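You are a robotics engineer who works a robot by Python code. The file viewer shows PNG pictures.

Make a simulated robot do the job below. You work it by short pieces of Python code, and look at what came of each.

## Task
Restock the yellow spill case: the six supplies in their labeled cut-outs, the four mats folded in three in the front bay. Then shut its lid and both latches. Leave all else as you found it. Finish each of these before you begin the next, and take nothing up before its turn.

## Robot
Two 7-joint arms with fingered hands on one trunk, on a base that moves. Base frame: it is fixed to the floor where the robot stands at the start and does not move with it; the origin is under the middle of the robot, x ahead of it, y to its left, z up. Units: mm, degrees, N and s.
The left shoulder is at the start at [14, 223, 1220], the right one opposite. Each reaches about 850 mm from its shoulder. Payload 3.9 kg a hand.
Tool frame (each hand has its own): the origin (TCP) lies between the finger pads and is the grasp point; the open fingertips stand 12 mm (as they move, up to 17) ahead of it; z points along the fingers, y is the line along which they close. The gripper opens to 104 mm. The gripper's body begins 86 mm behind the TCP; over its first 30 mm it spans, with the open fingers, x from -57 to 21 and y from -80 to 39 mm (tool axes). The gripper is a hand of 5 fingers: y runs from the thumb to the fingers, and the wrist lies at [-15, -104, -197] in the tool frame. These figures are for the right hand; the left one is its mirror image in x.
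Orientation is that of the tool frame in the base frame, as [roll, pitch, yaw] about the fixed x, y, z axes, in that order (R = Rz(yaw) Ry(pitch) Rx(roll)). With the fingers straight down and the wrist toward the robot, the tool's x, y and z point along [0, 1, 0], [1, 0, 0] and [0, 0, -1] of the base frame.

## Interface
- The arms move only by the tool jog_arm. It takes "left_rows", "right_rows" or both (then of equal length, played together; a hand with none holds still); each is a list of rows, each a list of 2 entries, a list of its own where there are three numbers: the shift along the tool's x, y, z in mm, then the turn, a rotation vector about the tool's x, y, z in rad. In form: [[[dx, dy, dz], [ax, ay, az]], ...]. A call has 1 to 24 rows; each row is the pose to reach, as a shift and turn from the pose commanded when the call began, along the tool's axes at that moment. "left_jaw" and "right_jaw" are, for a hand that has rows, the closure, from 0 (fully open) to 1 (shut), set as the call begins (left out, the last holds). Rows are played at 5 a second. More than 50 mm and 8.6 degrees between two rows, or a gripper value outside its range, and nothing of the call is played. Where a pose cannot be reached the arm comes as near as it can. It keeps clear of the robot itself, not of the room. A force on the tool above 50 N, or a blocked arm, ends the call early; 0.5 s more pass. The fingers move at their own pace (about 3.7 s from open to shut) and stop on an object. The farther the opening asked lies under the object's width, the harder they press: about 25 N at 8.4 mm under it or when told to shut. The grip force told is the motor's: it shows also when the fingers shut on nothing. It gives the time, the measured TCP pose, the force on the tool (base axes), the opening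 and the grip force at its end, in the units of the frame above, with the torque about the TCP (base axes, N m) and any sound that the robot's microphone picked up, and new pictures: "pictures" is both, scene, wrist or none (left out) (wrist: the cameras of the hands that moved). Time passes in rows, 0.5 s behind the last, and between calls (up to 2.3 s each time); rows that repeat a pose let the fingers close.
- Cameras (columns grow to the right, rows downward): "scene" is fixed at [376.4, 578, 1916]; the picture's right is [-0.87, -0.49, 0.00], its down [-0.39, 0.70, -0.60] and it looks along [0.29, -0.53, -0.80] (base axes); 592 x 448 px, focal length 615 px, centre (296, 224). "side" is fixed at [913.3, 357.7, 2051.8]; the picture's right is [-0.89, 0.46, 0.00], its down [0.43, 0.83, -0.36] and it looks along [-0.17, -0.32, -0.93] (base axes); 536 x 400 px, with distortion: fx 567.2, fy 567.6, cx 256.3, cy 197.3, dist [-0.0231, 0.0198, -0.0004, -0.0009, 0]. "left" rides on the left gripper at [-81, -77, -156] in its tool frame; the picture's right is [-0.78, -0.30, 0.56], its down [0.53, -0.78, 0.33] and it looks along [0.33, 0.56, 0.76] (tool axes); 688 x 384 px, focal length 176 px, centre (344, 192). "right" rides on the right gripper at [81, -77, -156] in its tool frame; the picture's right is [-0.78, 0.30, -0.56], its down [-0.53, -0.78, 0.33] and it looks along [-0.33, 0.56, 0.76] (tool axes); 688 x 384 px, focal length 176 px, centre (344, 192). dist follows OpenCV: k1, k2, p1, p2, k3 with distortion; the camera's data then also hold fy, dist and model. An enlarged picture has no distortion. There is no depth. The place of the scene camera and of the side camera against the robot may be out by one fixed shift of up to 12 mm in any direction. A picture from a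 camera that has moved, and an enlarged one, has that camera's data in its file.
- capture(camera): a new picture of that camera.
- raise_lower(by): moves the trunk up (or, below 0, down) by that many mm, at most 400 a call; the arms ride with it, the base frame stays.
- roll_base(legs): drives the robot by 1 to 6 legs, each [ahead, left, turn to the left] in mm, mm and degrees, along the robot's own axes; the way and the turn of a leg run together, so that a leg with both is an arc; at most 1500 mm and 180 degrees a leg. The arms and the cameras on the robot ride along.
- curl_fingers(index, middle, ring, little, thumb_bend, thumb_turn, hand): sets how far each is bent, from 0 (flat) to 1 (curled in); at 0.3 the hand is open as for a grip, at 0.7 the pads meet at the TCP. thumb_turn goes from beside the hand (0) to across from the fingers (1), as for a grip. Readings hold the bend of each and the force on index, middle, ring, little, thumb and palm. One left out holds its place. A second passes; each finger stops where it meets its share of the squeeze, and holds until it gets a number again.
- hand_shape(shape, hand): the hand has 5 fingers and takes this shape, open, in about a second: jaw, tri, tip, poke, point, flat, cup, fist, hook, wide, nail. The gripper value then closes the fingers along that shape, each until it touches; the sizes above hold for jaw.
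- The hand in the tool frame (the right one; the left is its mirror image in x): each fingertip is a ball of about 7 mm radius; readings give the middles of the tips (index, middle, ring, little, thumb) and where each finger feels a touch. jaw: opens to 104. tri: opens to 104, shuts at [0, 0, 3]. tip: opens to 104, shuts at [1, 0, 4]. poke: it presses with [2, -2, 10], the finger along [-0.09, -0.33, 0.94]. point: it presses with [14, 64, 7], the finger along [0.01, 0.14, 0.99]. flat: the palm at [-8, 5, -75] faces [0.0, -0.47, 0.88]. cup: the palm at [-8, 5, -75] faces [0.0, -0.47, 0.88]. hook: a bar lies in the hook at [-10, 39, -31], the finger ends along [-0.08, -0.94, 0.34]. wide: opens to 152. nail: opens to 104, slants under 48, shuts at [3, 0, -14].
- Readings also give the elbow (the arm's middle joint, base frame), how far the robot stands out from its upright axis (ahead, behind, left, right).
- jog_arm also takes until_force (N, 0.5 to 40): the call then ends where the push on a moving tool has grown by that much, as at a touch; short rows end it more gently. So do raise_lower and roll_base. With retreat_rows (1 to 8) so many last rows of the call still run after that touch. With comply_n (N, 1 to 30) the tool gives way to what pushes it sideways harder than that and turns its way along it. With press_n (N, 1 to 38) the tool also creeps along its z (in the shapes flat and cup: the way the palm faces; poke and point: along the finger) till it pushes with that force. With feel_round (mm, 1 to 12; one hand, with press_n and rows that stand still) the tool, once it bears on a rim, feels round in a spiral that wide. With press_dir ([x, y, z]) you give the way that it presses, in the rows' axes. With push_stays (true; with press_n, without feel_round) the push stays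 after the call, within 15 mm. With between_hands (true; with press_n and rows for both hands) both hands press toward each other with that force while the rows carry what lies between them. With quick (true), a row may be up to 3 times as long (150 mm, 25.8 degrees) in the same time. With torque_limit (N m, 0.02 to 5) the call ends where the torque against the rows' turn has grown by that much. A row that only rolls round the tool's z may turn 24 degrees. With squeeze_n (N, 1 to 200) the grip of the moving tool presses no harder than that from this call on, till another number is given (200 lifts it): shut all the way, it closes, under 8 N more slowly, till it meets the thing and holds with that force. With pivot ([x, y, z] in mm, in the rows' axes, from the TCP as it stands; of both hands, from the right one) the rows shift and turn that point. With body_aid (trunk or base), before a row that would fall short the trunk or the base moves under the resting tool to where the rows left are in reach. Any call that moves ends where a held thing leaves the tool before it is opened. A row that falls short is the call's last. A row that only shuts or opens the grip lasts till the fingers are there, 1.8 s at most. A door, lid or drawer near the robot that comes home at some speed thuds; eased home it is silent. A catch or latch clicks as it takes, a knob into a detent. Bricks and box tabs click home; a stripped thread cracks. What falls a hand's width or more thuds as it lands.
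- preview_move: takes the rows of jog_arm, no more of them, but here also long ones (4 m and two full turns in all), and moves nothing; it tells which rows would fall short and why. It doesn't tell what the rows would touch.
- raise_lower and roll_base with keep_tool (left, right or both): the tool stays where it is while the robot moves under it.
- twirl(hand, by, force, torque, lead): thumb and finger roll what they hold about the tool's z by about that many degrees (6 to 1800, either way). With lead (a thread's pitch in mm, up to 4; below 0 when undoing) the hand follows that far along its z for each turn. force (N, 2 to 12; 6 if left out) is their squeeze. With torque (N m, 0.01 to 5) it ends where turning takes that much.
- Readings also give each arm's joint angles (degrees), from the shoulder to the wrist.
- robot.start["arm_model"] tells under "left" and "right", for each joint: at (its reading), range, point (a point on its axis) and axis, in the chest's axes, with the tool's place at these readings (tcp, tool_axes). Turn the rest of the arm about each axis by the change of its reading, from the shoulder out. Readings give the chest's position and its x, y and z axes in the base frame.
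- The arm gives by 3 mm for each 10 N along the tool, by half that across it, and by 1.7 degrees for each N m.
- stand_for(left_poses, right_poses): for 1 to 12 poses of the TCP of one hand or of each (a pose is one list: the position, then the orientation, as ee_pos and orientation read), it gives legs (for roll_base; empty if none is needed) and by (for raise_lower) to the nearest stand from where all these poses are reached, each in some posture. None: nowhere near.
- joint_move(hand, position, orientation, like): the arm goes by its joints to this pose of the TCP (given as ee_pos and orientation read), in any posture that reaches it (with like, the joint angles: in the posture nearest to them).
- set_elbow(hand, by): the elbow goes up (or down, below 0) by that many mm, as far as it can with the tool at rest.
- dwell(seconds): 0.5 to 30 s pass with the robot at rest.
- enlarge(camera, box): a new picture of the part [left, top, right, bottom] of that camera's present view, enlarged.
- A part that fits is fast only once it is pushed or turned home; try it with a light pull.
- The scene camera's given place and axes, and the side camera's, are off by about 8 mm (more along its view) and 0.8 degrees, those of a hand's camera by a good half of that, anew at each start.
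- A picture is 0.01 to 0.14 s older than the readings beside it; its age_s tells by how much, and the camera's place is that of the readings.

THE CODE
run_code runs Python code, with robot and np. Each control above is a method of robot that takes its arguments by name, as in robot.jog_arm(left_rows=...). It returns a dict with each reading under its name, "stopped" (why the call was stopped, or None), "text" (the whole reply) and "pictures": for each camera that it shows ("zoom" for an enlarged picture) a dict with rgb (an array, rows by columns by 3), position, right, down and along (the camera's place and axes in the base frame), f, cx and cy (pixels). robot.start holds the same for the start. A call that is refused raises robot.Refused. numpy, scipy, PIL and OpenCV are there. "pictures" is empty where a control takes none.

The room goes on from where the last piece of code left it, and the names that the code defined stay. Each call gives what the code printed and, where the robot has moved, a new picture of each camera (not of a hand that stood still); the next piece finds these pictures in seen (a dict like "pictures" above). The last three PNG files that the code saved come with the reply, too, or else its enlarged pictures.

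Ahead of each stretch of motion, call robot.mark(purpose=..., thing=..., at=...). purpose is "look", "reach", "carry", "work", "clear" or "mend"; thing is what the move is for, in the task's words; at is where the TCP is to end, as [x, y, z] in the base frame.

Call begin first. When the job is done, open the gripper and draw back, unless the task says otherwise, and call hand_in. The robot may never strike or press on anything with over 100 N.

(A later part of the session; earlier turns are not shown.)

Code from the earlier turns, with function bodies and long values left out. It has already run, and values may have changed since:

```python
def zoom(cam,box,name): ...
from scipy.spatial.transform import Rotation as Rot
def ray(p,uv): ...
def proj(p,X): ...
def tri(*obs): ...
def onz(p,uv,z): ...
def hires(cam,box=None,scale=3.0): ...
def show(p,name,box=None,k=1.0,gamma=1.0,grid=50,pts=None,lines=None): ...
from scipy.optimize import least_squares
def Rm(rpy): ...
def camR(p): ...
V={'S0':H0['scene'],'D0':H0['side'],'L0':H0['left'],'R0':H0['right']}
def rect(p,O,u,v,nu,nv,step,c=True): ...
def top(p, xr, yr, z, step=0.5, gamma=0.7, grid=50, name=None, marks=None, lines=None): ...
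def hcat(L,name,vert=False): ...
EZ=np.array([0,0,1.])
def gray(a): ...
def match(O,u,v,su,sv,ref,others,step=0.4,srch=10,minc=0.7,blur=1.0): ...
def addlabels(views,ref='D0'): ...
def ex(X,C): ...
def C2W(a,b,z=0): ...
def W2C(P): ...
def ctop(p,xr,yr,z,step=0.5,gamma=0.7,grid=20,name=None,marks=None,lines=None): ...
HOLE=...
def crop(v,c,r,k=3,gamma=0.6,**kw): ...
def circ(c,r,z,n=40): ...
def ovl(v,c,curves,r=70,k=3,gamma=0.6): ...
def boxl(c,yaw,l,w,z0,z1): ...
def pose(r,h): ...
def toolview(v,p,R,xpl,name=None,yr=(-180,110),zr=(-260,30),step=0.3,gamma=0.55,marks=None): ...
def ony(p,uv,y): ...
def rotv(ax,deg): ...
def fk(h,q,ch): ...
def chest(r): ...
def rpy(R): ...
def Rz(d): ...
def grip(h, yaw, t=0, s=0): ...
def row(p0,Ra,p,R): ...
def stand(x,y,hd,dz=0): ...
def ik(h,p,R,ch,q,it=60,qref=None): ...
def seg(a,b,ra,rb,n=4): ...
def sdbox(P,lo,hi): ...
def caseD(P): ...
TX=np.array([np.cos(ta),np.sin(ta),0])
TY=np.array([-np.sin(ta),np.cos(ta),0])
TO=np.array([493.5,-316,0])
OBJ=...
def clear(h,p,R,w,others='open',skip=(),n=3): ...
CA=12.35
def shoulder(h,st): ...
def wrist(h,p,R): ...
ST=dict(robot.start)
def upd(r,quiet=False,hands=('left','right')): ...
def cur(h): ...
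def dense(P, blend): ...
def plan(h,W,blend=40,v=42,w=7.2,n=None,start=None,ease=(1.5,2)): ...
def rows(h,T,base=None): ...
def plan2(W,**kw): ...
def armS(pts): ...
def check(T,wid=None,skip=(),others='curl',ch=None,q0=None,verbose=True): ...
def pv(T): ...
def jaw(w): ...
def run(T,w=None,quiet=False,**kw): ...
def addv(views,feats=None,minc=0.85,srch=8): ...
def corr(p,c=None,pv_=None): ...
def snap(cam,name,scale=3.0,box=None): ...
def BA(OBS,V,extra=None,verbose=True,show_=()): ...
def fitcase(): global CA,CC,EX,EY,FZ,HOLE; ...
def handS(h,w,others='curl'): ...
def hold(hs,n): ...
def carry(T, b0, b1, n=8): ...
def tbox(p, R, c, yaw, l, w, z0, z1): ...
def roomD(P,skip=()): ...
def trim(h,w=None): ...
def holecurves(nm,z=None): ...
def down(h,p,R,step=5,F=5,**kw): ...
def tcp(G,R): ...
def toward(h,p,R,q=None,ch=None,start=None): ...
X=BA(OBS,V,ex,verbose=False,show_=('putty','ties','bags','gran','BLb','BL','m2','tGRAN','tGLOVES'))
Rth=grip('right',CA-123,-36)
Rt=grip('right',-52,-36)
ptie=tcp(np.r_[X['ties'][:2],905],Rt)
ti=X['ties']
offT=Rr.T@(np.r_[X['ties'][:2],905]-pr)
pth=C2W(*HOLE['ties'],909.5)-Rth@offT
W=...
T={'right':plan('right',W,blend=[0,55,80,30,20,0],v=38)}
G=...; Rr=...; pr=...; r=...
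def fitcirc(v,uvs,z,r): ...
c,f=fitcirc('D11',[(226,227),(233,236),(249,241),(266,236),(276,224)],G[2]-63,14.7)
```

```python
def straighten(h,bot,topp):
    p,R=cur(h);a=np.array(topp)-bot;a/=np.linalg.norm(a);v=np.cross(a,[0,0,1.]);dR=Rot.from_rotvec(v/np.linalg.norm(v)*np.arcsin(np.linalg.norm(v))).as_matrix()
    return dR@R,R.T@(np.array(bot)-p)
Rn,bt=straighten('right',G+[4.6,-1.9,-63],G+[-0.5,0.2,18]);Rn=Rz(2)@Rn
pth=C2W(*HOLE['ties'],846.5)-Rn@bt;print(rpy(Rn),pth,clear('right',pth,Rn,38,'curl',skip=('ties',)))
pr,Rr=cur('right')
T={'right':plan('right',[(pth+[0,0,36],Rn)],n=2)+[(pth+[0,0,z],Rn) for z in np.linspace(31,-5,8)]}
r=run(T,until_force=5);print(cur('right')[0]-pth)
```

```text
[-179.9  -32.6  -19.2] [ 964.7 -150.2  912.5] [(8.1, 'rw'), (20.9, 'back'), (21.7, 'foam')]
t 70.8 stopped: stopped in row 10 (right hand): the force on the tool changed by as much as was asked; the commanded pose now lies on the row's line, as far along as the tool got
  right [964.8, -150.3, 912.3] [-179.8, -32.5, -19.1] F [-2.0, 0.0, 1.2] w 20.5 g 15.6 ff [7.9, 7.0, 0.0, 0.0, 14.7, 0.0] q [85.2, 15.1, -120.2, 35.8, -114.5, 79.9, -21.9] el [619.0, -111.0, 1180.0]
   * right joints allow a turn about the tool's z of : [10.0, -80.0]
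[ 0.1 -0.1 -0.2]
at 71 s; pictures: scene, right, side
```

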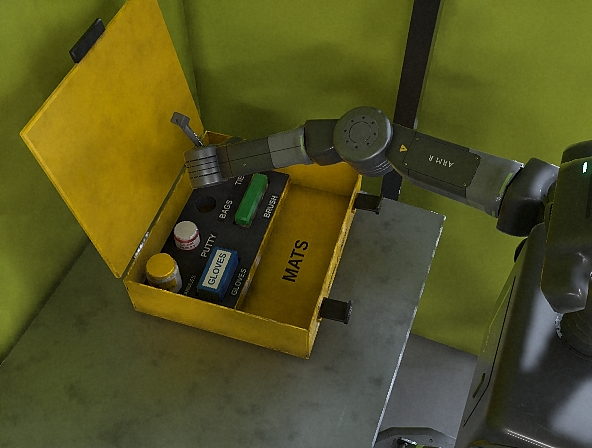

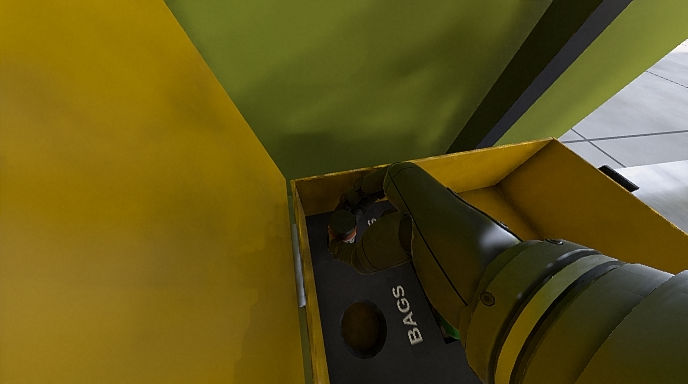

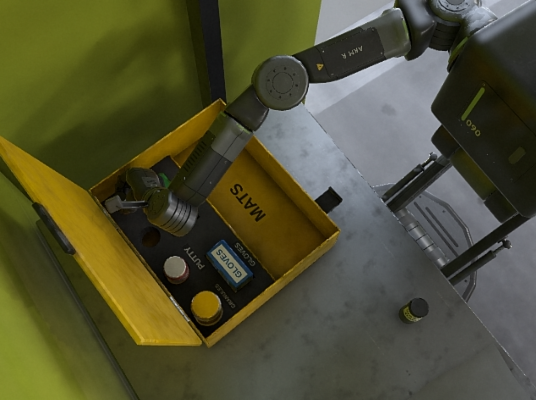

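```python
OBJ['ties']=('c',C2W(*HOLE['ties'])[:2],15,924)
pr,Rr=cur('right')
for t in(-15,-20):
  R=grip('right',CA-78,t);p=tcp(C2W(*HOLE['bags'],919),R);print('hole',clear('right',p,R,52,'curl',n=4,skip=('bags',)))
  for yaw in(-20,0,15,30,45):
    R=grip('right',yaw,t);p=tcp(np.r_[X['bags'][:2],915],R)
    W=[(pr+[0,0,50],Rr),(pr+[-25,10,115],Rr),(p+[30,-30,110],R),(p+[0,0,45],R),(p,R)]
    T={'right':plan('right',W,blend=[0,20,50,45,0,0])}
    print(t,yaw);check(T,{'right':60},skip=('ties','bags'));pv(T)
```

```text
hole [(18.5, 'back'), (22.6, 'ties'), (29.4, 'lid'), (33.7, 'foam')]
-15 -20
right n 22 ikerr 0.1 q [  94.  -21. -113.  105. -122.   95.  -18.] elbow [ 579.   89. 1228.] [((2, 0), 'rw'), ((15, 0), 'back'), ((26, 0), 'lid'), ((40, 0), 'brush'), ((40, 0), 'foam')]
arm-arm 77
preview: ['every row is in reach']
-15 0
right n 24 ikerr 0.1 q [  99.  -16. -117.  112. -129.   81.  -29.] elbow [ 589.   65. 1259.] [((2, 0), 'rw'), ((15, 0), 'back'), ((26, 0), 'lid'), ((39, 0), 'brush'), ((39, 0), 'foam')]
arm-arm 107
preview: ['every row is in reach']
-15 15
right n 26 ikerr 0.1 q [ 100.  -11. -118.  115. -137.   71.  -40.] elbow [ 601.   36. 1262.] [((2, 0), 'rw'), ((15, 0), 'back'), ((26, 0), 'lid'), ((39, 0), 'brush'), ((40, 0), 'foam')]
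arm-arm 116
preview: ['every row is in reach']
-15 30
right n 28 ikerr 0.1 q [ 100.   -5. -119.  116. -142.   59.  -53.] elbow [ 610.    6. 1264.] [((2, 0), 'rw'), ((15, 0), 'back'), ((26, 0), 'lid'), ((40, 0), 'brush'), ((40, 0), 'foam')]
arm-arm 118
preview: ['every row is in reach']
-15 45
right n 30 ikerr 0.1 q [ 101.   -1. -121.  115. -142.   45.  -68.] elbow [ 614.  -16. 1268.] [((2, 0), 'rw'), ((15, 0), 'back'), ((26, 0), 'lid'), ((40, 0), 'brush'), ((40, 0), 'foam')]
arm-arm 129
preview: ['every row is in reach']
hole [(18.7, 'back'), (22.1, 'ties'), (31.6, 'lid'), (33.0, 'foam')]
-20 -20
right n 22 ikerr 0.1 q [  96.  -21. -116.  108. -124.   92.  -11.] elbow [ 578.   90. 1241.] [((2, 0), 'rw'), ((15, 0), 'back'), ((26, 0), 'lid'), ((40, 0), 'brush'), ((40, 0), 'foam')]
arm-arm 80
preview: ['every row is in reach']
-20 0
right n 24 ikerr 0.1 q [  99.  -14. -118.  115. -135.   80.  -24.] elbow [ 595.   54. 1254.] [((2, 0), 'rw'), ((15, 0), 'back'), ((26, 0), 'lid'), ((39, 0), 'brush'), ((39, 0), 'foam')]
arm-arm 117
preview: ['every row is in reach']
-20 15
right n 26 ikerr 0.1 q [  98.   -8. -119.  117. -143.   69.  -36.] elbow [ 607.   20. 1254.] [((2, 0), 'rw'), ((15, 0), 'back'), ((26, 0), 'lid'), ((39, 0), 'brush'), ((40, 0), 'foam')]
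arm-arm 121
preview: ['every row is in reach']
-20 30
right n 28 ikerr 0.1 q [  98.   -2. -120.  117. -147.   56.  -51.] elbow [ 616.  -13. 1252.] [((2, 0), 'rw'), ((15, 0), 'back'), ((26, 0), 'lid'), ((39, 0), 'brush'), ((40, 0), 'foam')]
arm-arm 128
preview: ['every row is in reach']
-20 45
right n 30 ikerr 0.1 q [  98.    2. -121.  115. -145.   41.  -67.] elbow [ 619.  -35. 1255.] [((2, 0), 'rw'), ((15, 0), 'back'), ((26, 0), 'lid'), ((40, 0), 'brush'), ((40, 0), 'foam')]
arm-arm 142
preview: ['every row is in reach']
at 71 s; pictures: scene, side
```

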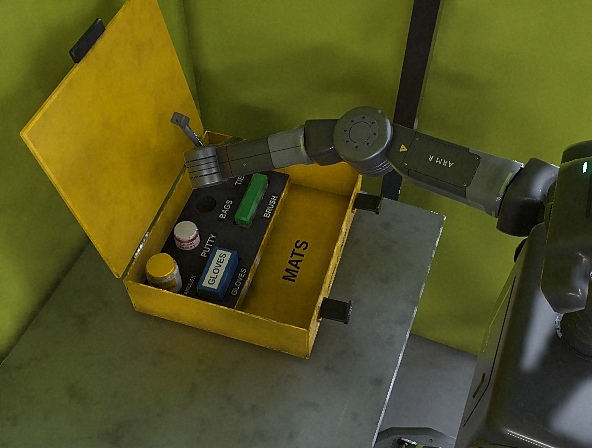

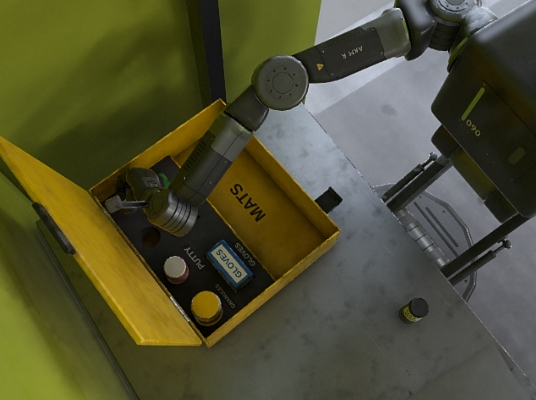

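```python
Rbg=grip('right',-15,-16);pbg=tcp(np.r_[X['bags'][:2],915],Rbg)
robot.mark(purpose='clear',thing='bag ties',at=(pr+[0,0,60]).tolist())
r=run({'right':[(pr,Rr)]*3+plan('right',[(pr+[-2,2,60],Rr)],v=25,ease=(1.5,0.5))},{'right':36},quiet=True)
robot.mark(purpose='reach',thing='waste bags',at=pbg.tolist())
W=[(pr+[-25,10,115],Rr),(pbg+[30,-30,110],Rbg),(pbg+[0,0,45],Rbg),(pbg,Rbg)]
T={'right':plan('right',W,blend=[0,40,45,0,0],ease=(1,3.5),w=8)}
check(T,{'right':62},skip=('bags',));r=pv(T)
if 'every row' in r['text']:
    r=run(T,{'right':62})
    snap('right','R12',3.0,[229,128,459,300])
    ba=X['bags'];ovl('R12',ba-[0,0,30],[circ(ba,19,ba[2]),circ(ba,20,842),circ(ba,20,926)],150,3).save('a.png');print(cur('right')[0]-pbg)
```

```text
right n 21 ikerr 0.1 q [  98.  -21. -116.  108. -122.   89.  -18.] elbow [ 578.   89. 1251.] [((35, 0), 'rw'), ((38, 0), 'lid'), ((45, 0), 'back'), ((58, 0), 'ties'), ((63, 20), 'table')]
arm-arm 85
preview: ['every row is in reach']
t 78.1 stopped: None
  right [529.9, 334.8, 918.8] [-180.0, -15.9, 75.0] F [-0.8, 1.0, 0.3] w 61.9 g 0.0 ff [0.1, 0.0, 0.0, 0.1, 0.1, 0.1] q [71.4, -12.0, -100.4, 107.9, -145.0, 110.2, -38.4] el [582.0, 42.0, 1112.0]
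   * right joints allow a turn about the tool's z of : [270.0, -60.0]
[0.  1.  0.4]
at 78 s; pictures: scene, right, side, a.png
```

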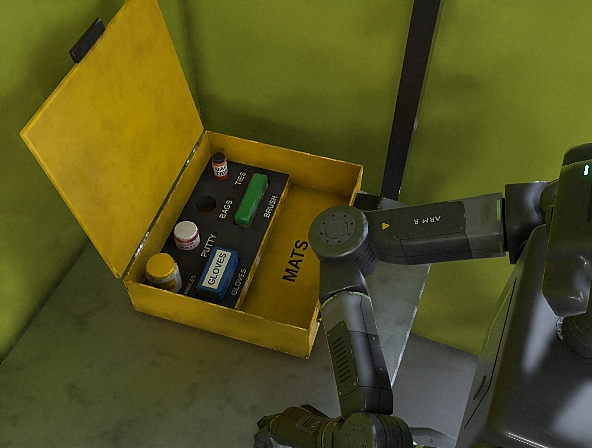

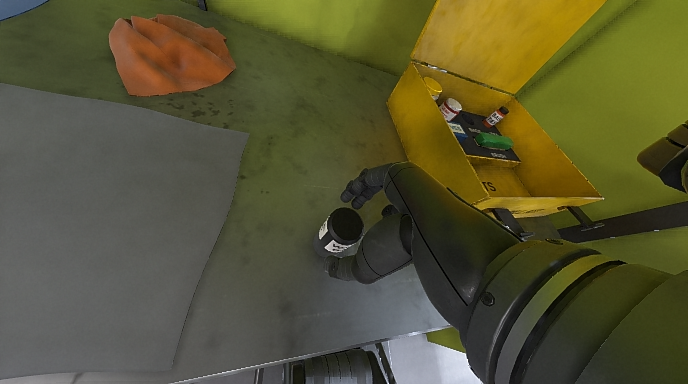

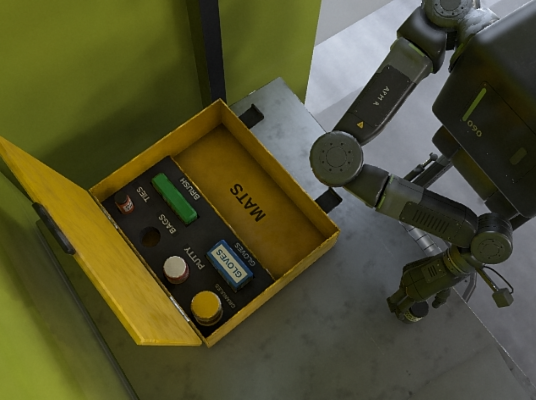

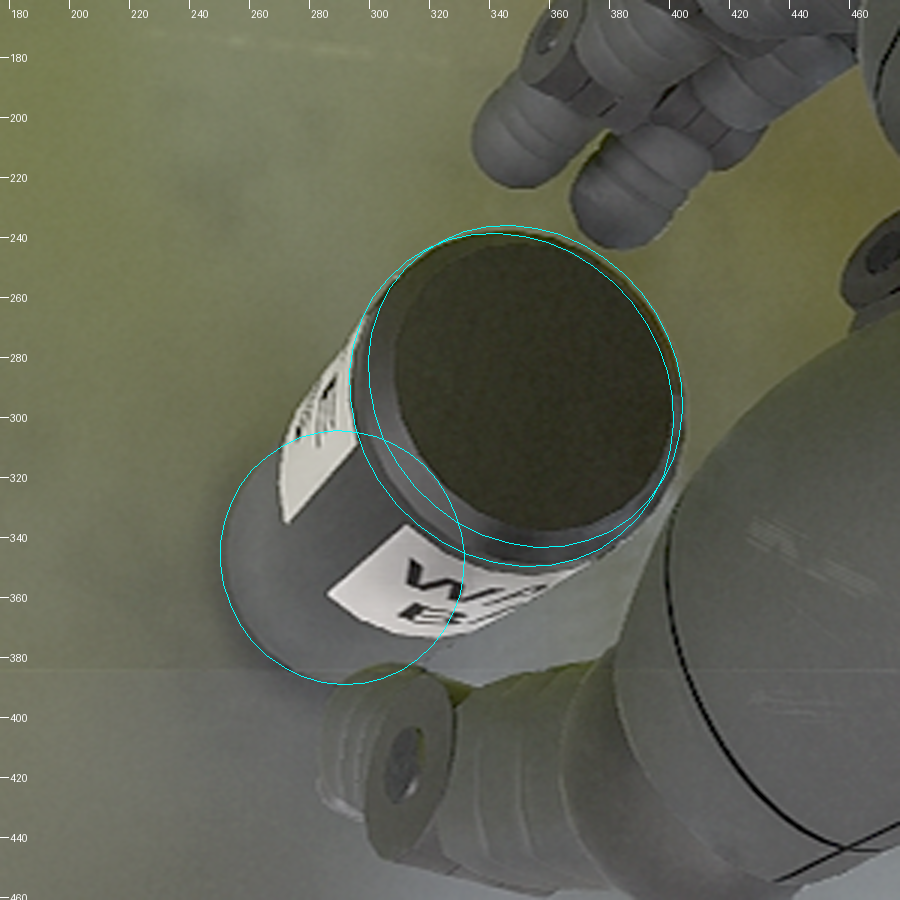

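```python
snap('right','R12f')
r=run({'right':[(pbg,Rbg)]*4},{'right':22},squeeze_n=15)
pr,Rr=cur('right');offB=Rr.T@(np.r_[X['bags'][:2],915]-pr);print(offB,r['right_fingertips'])
Rbh=grip('right',CA-78,-16);pbh=C2W(*HOLE['bags'],919.5)-Rbh@offB
W=[(pbg+[15,-10,135],Rbg),([800,60,1052],grip('right',-50,-16)),(pbh+[-10,5,120],Rbh),(pbh+[0,0,80],Rbh),(pbh+[0,0,38],Rbh)]
T={'right':plan('right',W,blend=[0,55,80,30,20,0],v=40)}
QQ=check(T,{'right':40},skip=('bags',));r=pv(T)
if 'every row' in r['text'] and 25<ST['right_width']<42:
    robot.mark(purpose='carry',thing='waste bags',at=pbh.tolist())
    r=run(T)
    snap('right','R13',3.0,[229,128,459,300]);snap('side','D13',4.0,[80,180,220,290]);snap('scene','S13',4.0,[140,140,280,250])
    pr,Rr=cur('right');G=pr+Rr@offB
    cv=[circ(G,19,G[2]+16),circ(G,20,G[2]-73),circ(G,20,G[2]+11)]+holecurves('bags')
    hcat([ovl('R13',G-[0,0,30],cv,120,2.7),ovl('D13',G-[0,0,30],cv,80,4),ovl('S13',G-[0,0,30],cv,80,4)],'a');print(G-C2W(*HOLE['bags']))
```

```text
t 80.0 stopped: None
  right [530.3, 333.7, 918.0] [-179.9, -15.9, 75.0] F [-0.6, 1.0, 0.3] w 31.7 g 15.5 ff [7.2, 6.0, 0.1, 0.1, 14.0, 0.2] q [71.4, -11.8, -100.6, 108.0, -145.0, 110.0, -38.3] el [582.0, 41.0, 1112.0]
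   * right joints allow a turn about the tool's z of : [270.0, -60.0]
[ 0.1 -0.4  3.1] [[9.5, 21.2, 4.0], [-10.7, 21.7, 3.9], [-23.3, -6.6, -63.0], [-35.4, -7.0, -68.5], [0.1, -25.4, 3.9]]
right n 21 ikerr 0.1 q [  84.   28.  -93.   63. -132.   82.  -62.] elbow [ 603. -178. 1188.] [((21, 20), 'back'), ((26, 20), 'lid'), ((43, 20), 'ties'), ((61, 20), 'putty'), ((72, 20), 'foam')]
arm-arm 86
preview: ['every row is in reach']
t 85.1 stopped: None
  right [947.3, -63.7, 960.0] [179.9, -16.2, 24.1] F [-0.9, 0.5, -0.5] w 31.3 g 15.2 ff [7.7, 7.9, 0.0, 0.0, 14.3, 0.0] q [91.7, 27.4, -107.2, 64.1, -123.0, 77.0, -56.7] el [607.0, -178.0, 1220.0]
   * right joints allow a turn about the tool's z of : [40.0, -80.0]
[  0.3  -0.4 957. ]
at 85 s; pictures: scene, right, side, a.png
```

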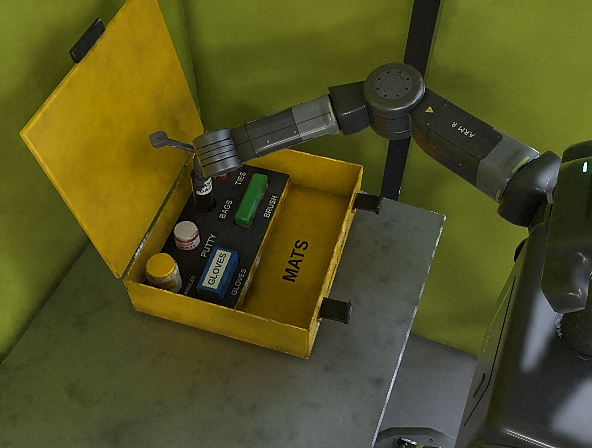

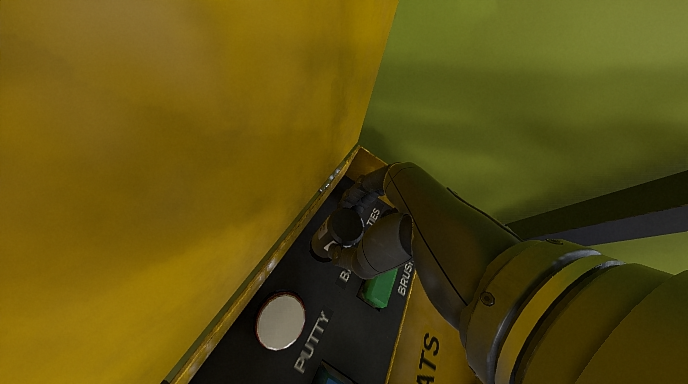

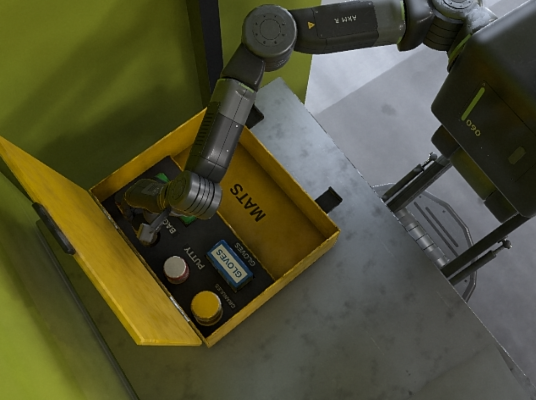

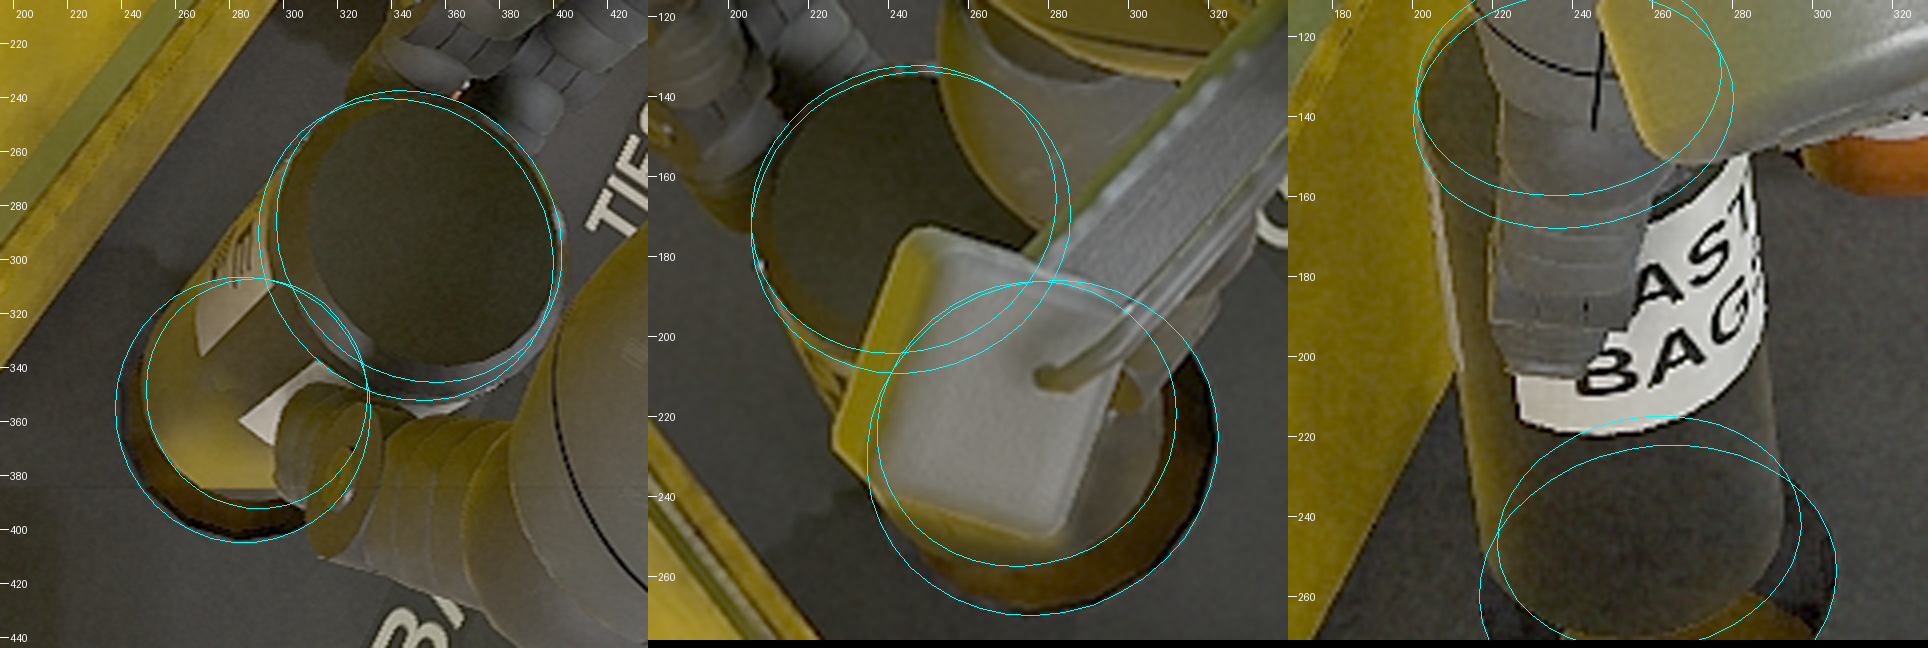

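```python
Rn,bt=straighten('right',G+[1.6,0.5,-73],G+[-0.4,0,16])
pbh=C2W(*HOLE['bags'],846.5)-Rn@bt
T={'right':[(pbh+[0,0,z],Rn) for z in np.linspace(35,-5,9)]}
r=run(T,until_force=5);print(cur('right')[0]-pbh)
show(V['R12f'],'a',[0,0,1100,1152],gamma=0.8)
```

```text
t 87.8 stopped: stopped in row 9 (right hand): the force on the tool changed by as much as was asked; the commanded pose now lies on the row's line, as far along as the tool got
  right [946.9, -63.4, 922.3] [-179.6, -14.9, 23.9] F [-0.8, 0.9, 0.9] w 31.7 g 14.6 ff [7.2, 8.6, 0.0, 0.1, 15.1, 0.0] q [88.0, 25.4, -107.8, 60.0, -123.3, 74.4, -56.9] el [610.0, -167.0, 1200.0]
   * right joints allow a turn about the tool's z of : [40.0, -90.0]
[-0.2 -0.  -0.2]
at 88 s; pictures: scene, right, side, a.png
```

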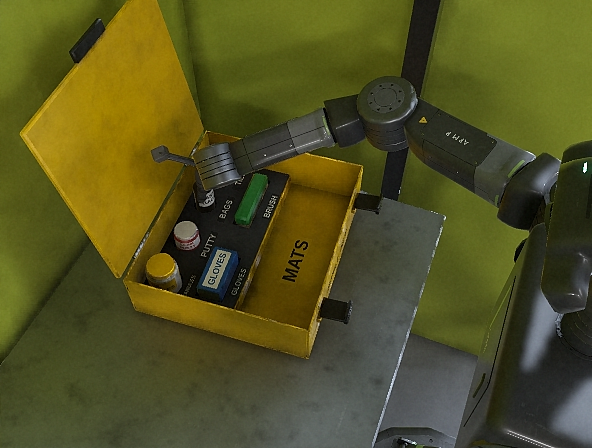

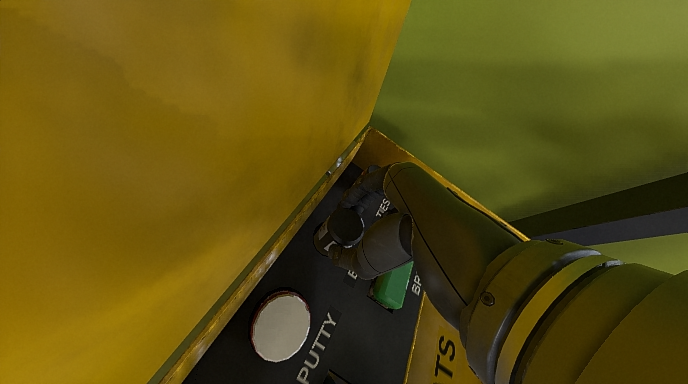

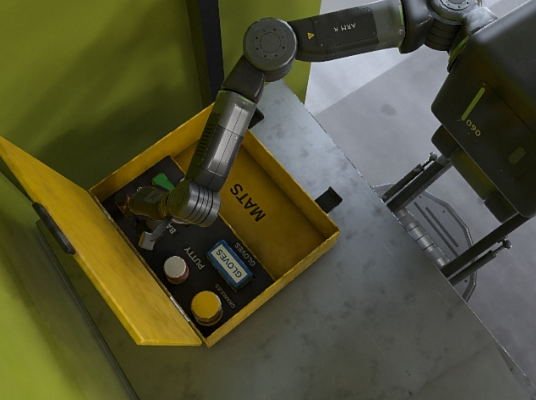

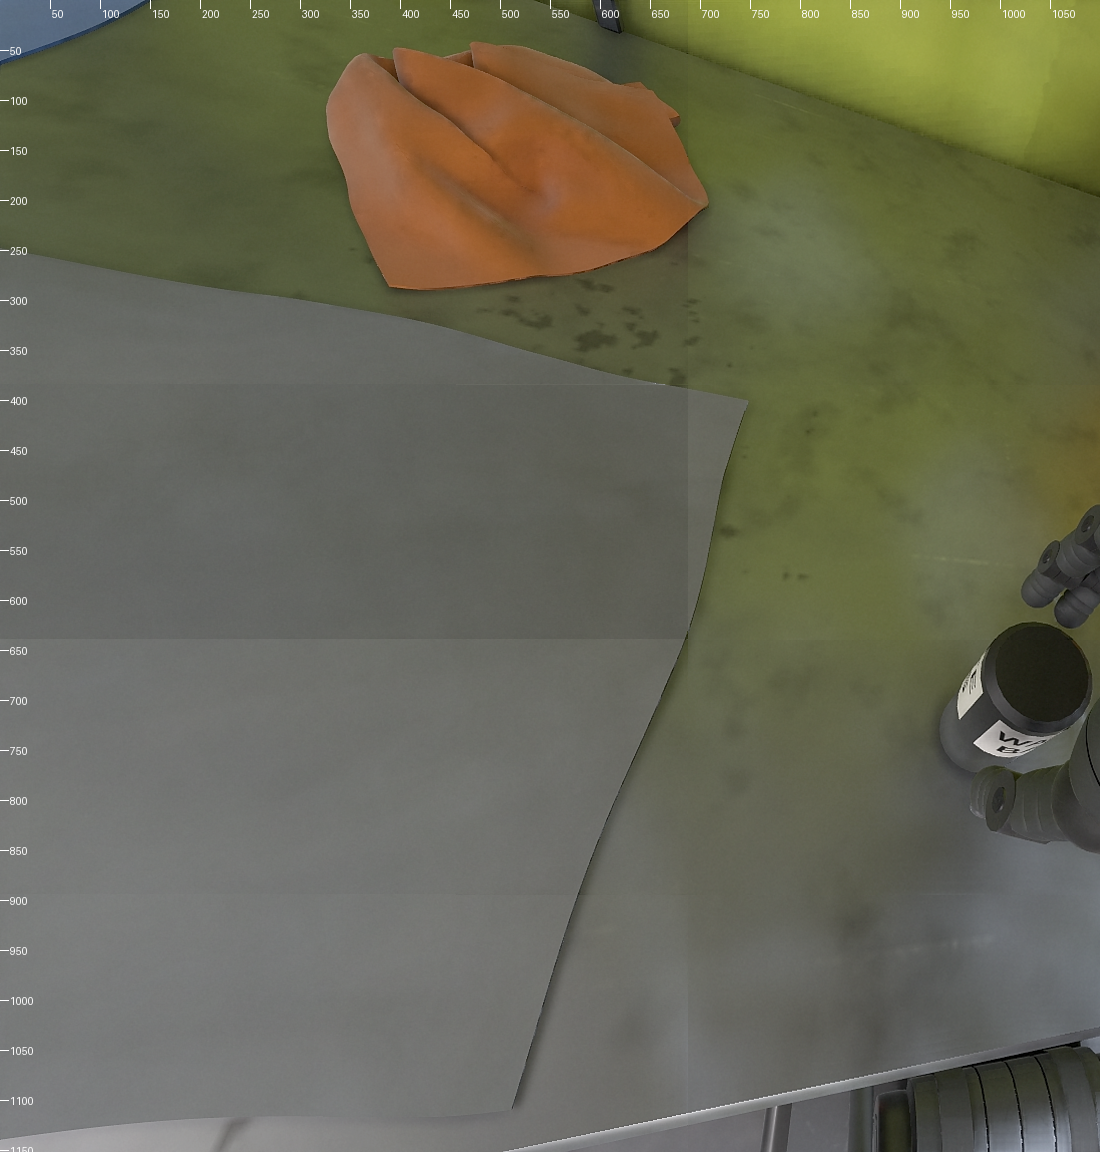

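```python
def onplane(p,uv,O,n):
    o,d=ray(p,uv);return o+d*((np.array(O)-o)@n)/(d@n)
def W2T(P): P=np.array(P,float)-TO;return np.array([P@TX,P@TY,P[2]])
def T2W(a,b,z=0): return TO+a*TX+b*TY+z*EZ
L9=corr(V['L9'])
print('table back',[W2T(onz(L9,uv,842)) for uv in((990,316),(1500,188),(2050,48))])
print('table left',[W2T(onz(L9,uv,842)) for uv in((990,316),(935,470))])
print('table front',[W2T(onz(L9,uv,842)) for uv in((830,812),(1250,1130))])
print('junction',[W2T(onplane(L9,uv,T2W(690,0),TX)) for uv in((615,0),(800,185),(968,350))],[W2T(onplane(corr(V['L2']),uv,T2W(690,0),TX)) for uv in((300,375),(668,513))])
# vertical junction from two views
def vline(o):
    A=[];b=[]
    for v,uv in o:
        p,d=ray(corr(V[v]),uv);n=np.array([-d[1],d[0]]);n/=np.linalg.norm(n);A.append(n);b.append(n@p[:2])
    c=np.linalg.lstsq(np.array(A),np.array(b),rcond=None)[0];return c,W2T(np.r_[c,0])
print(vline([('L9',(800,185)),('L2',(500,450)),('L1',(400,672)),('L0',(150,703))]))
show(V['L9'],'a',[0,600,900,1152],1.6,gamma=0.7)
show(V['L3'],'b',[0,500,900,1152],1.5,gamma=0.7)
snap('left','L9b',6.0,[195,310,280,384]);show(V['L9b'],'c',k=1.6,gamma=0.7)
```

```text
table back [array([ 671.2, 1407.7,  842. ]), array([670.5, 862. , 842. ]), array([671.5, 647.7, 842. ])]
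table left [array([ 671.2, 1407.7,  842. ]), array([ 428.5, 1401.7,  842. ])]
table front [array([  -0.8, 1361.6,  842. ]), array([  0.9, 900.8, 842. ])]
junction [array([ 690. , 1532.8, 1277.4]), array([ 690. , 1533.8, 1081. ]), array([ 690. , 1529.4,  770.1])] [array([ 690. , 1576.5, 1216.9]), array([ 690. , 1567.4,  794.1])]
(array([ 937.5, 1210.8]), array([ 634.4, 1458.1,    0. ]))
at 88 s; pictures: a.png, b.png, c.png
```

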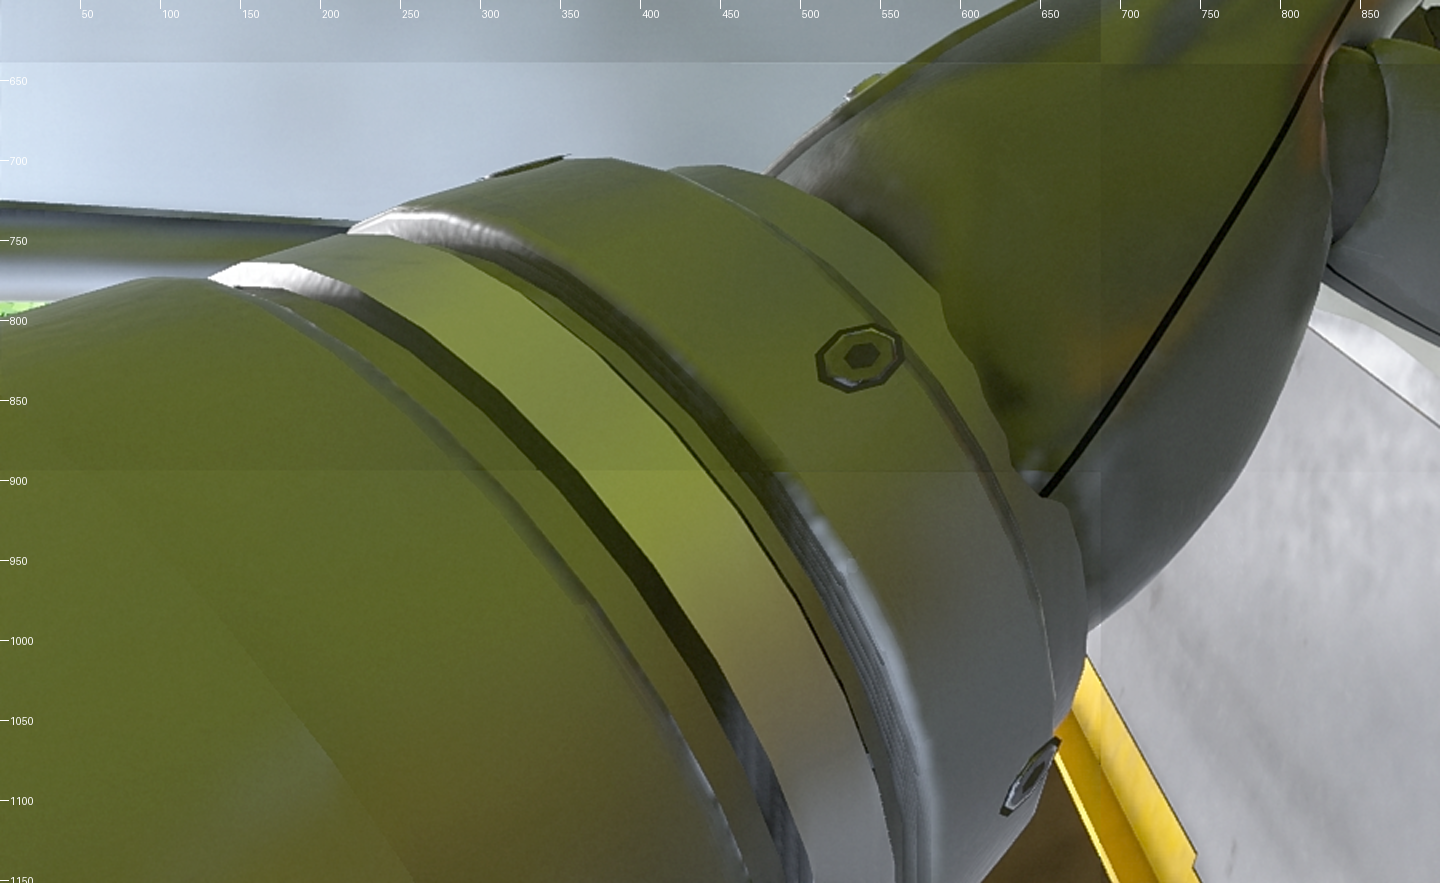

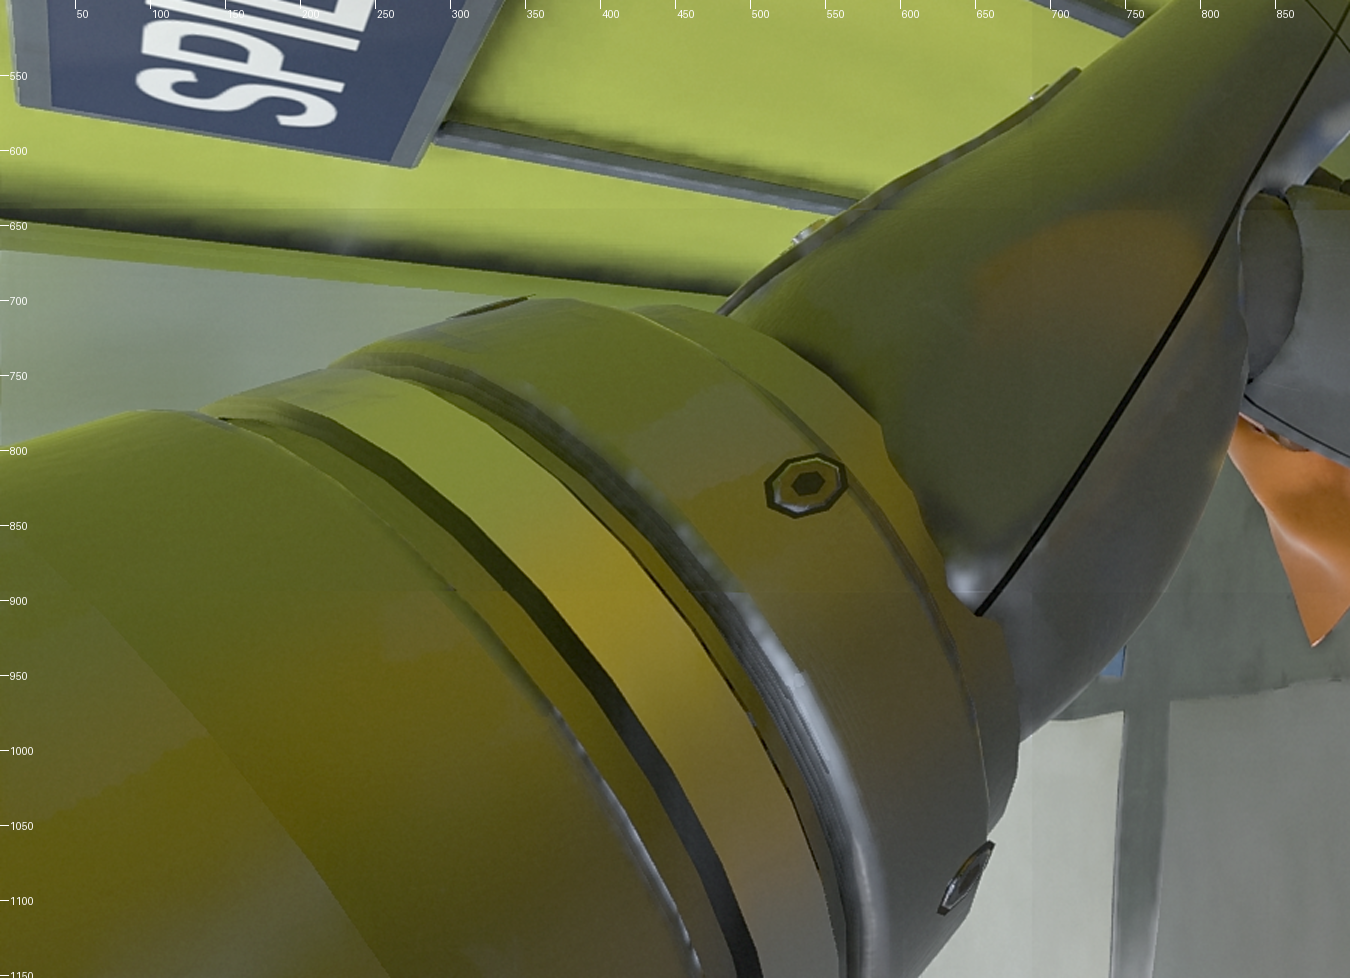

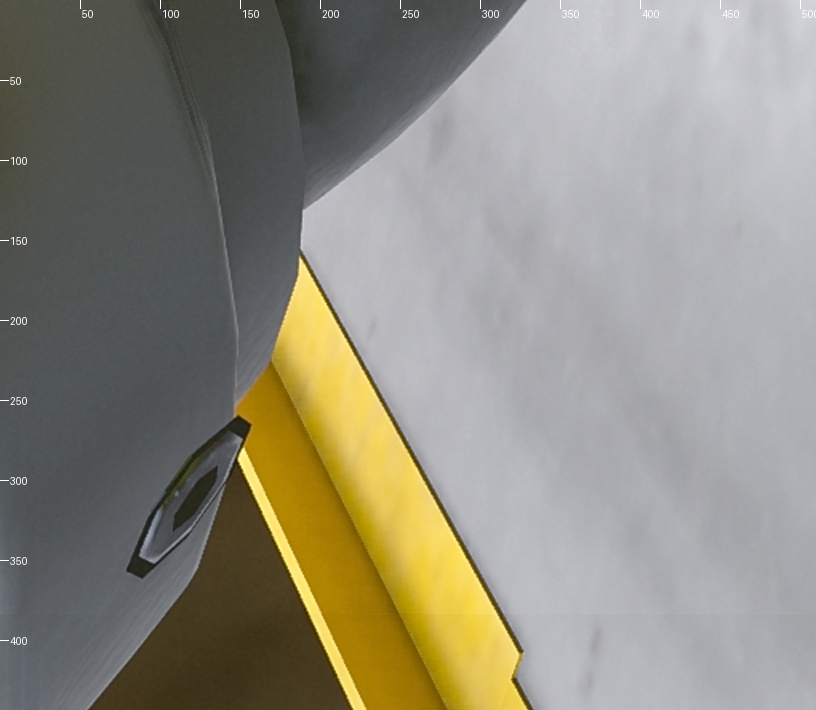

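```python
print(vline([('L9',(800,185)),('L2',(500,450))]),vline([('L9',(800,185)),('L3',(150,678))]),vline([('L2',(500,450)),('L3',(150,678))]))
for uv in((10,726),(210,740),(10,785)): 
    q=onplane(L9,uv,T2W(0,1458),TY);print('front edge',W2T(q),q)
for z in(0,150,400):
    print(z,[onz(L9,uv,z) for uv in((679,1010),(748,1133),(660,1055),(695,1150))])
for uv in((990,1047),(820,1135)):
    print('rail',[W2T(onz(corr(V['L0']),uv,z)) for z in(800,700,500,200,0)])
for uv in((975,1085),(845,1150)):
    print('rail L1',[W2T(onz(corr(V['L1']),uv,z)) for z in(800,700,500,200,0)])
show(V['R2'],'a',[0,300,600,800],2,gamma=0.7)
show(V['L1'],'b',[600,900,1300,1152],2,gamma=0.7)
```

```text
(array([ 930.9, 1194. ]), array([ 625.8, 1442.2,    0. ])) (array([ 941.2, 1213.5]), array([ 638.4, 1460.3,    0. ])) (array([ 944.5, 1233.5]), array([ 644.2, 1479.7,    0. ]))
front edge [  10.9 1458.  1323.6] [ 319.  1131.6 1323.6]
front edge [   9.3 1458.  1258.9] [ 317.5 1131.4 1258.9]
front edge [ -21.4 1458.  1313.1] [ 287.  1127.5 1313.1]
0 [array([-1155.2,  2329.8,     0. ]), array([-1077.8,  1761.2,     0. ]), array([-1308.1,  2318.3,     0. ]), array([-1292.9,  1941.2,     0. ])]
150 [array([-946.2, 2116.9,  150. ]), array([-878.1, 1616.2,  150. ]), array([-1080.9,  2106.8,   150. ]), array([-1067.4,  1774.7,   150. ])]
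400 [array([-597.9, 1761.9,  400. ]), array([-545.2, 1374.6,  400. ]), array([-702.1, 1754.1,  400. ]), array([-691.7, 1497.2,  400. ])]
rail [array([-10.8, 830.3, 800. ]), array([-10.8, 918.7, 700. ]), array([ -10.8, 1095.6,  500. ]), array([ -10.9, 1360.9,  200. ]), array([ -10.9, 1537.8,    0. ])]
rail [array([  -6.7, 1033.7,  800. ]), array([  -5.7, 1173.5,  700. ]), array([  -3.7, 1453.1,  500. ]), array([  -0.6, 1872.4,  200. ]), array([   1.4, 2152. ,    0. ])]
rail L1 [array([ -9.7, 991.6, 800. ]), array([ -13.8, 1085.7,  700. ]), array([ -21.9, 1274.1,  500. ]), array([ -34. , 1556.6,  200. ]), array([ -42. , 1744.9,    0. ])]
rail L1 [array([  -7.3, 1142.4,  800. ]), array([ -10.7, 1274.7,  700. ]), array([ -17.6, 1539.3,  500. ]), array([ -27.8, 1936.1,  200. ]), array([ -34.7, 2200.7,    0. ])]
at 88 s; pictures: a.png, b.png
```

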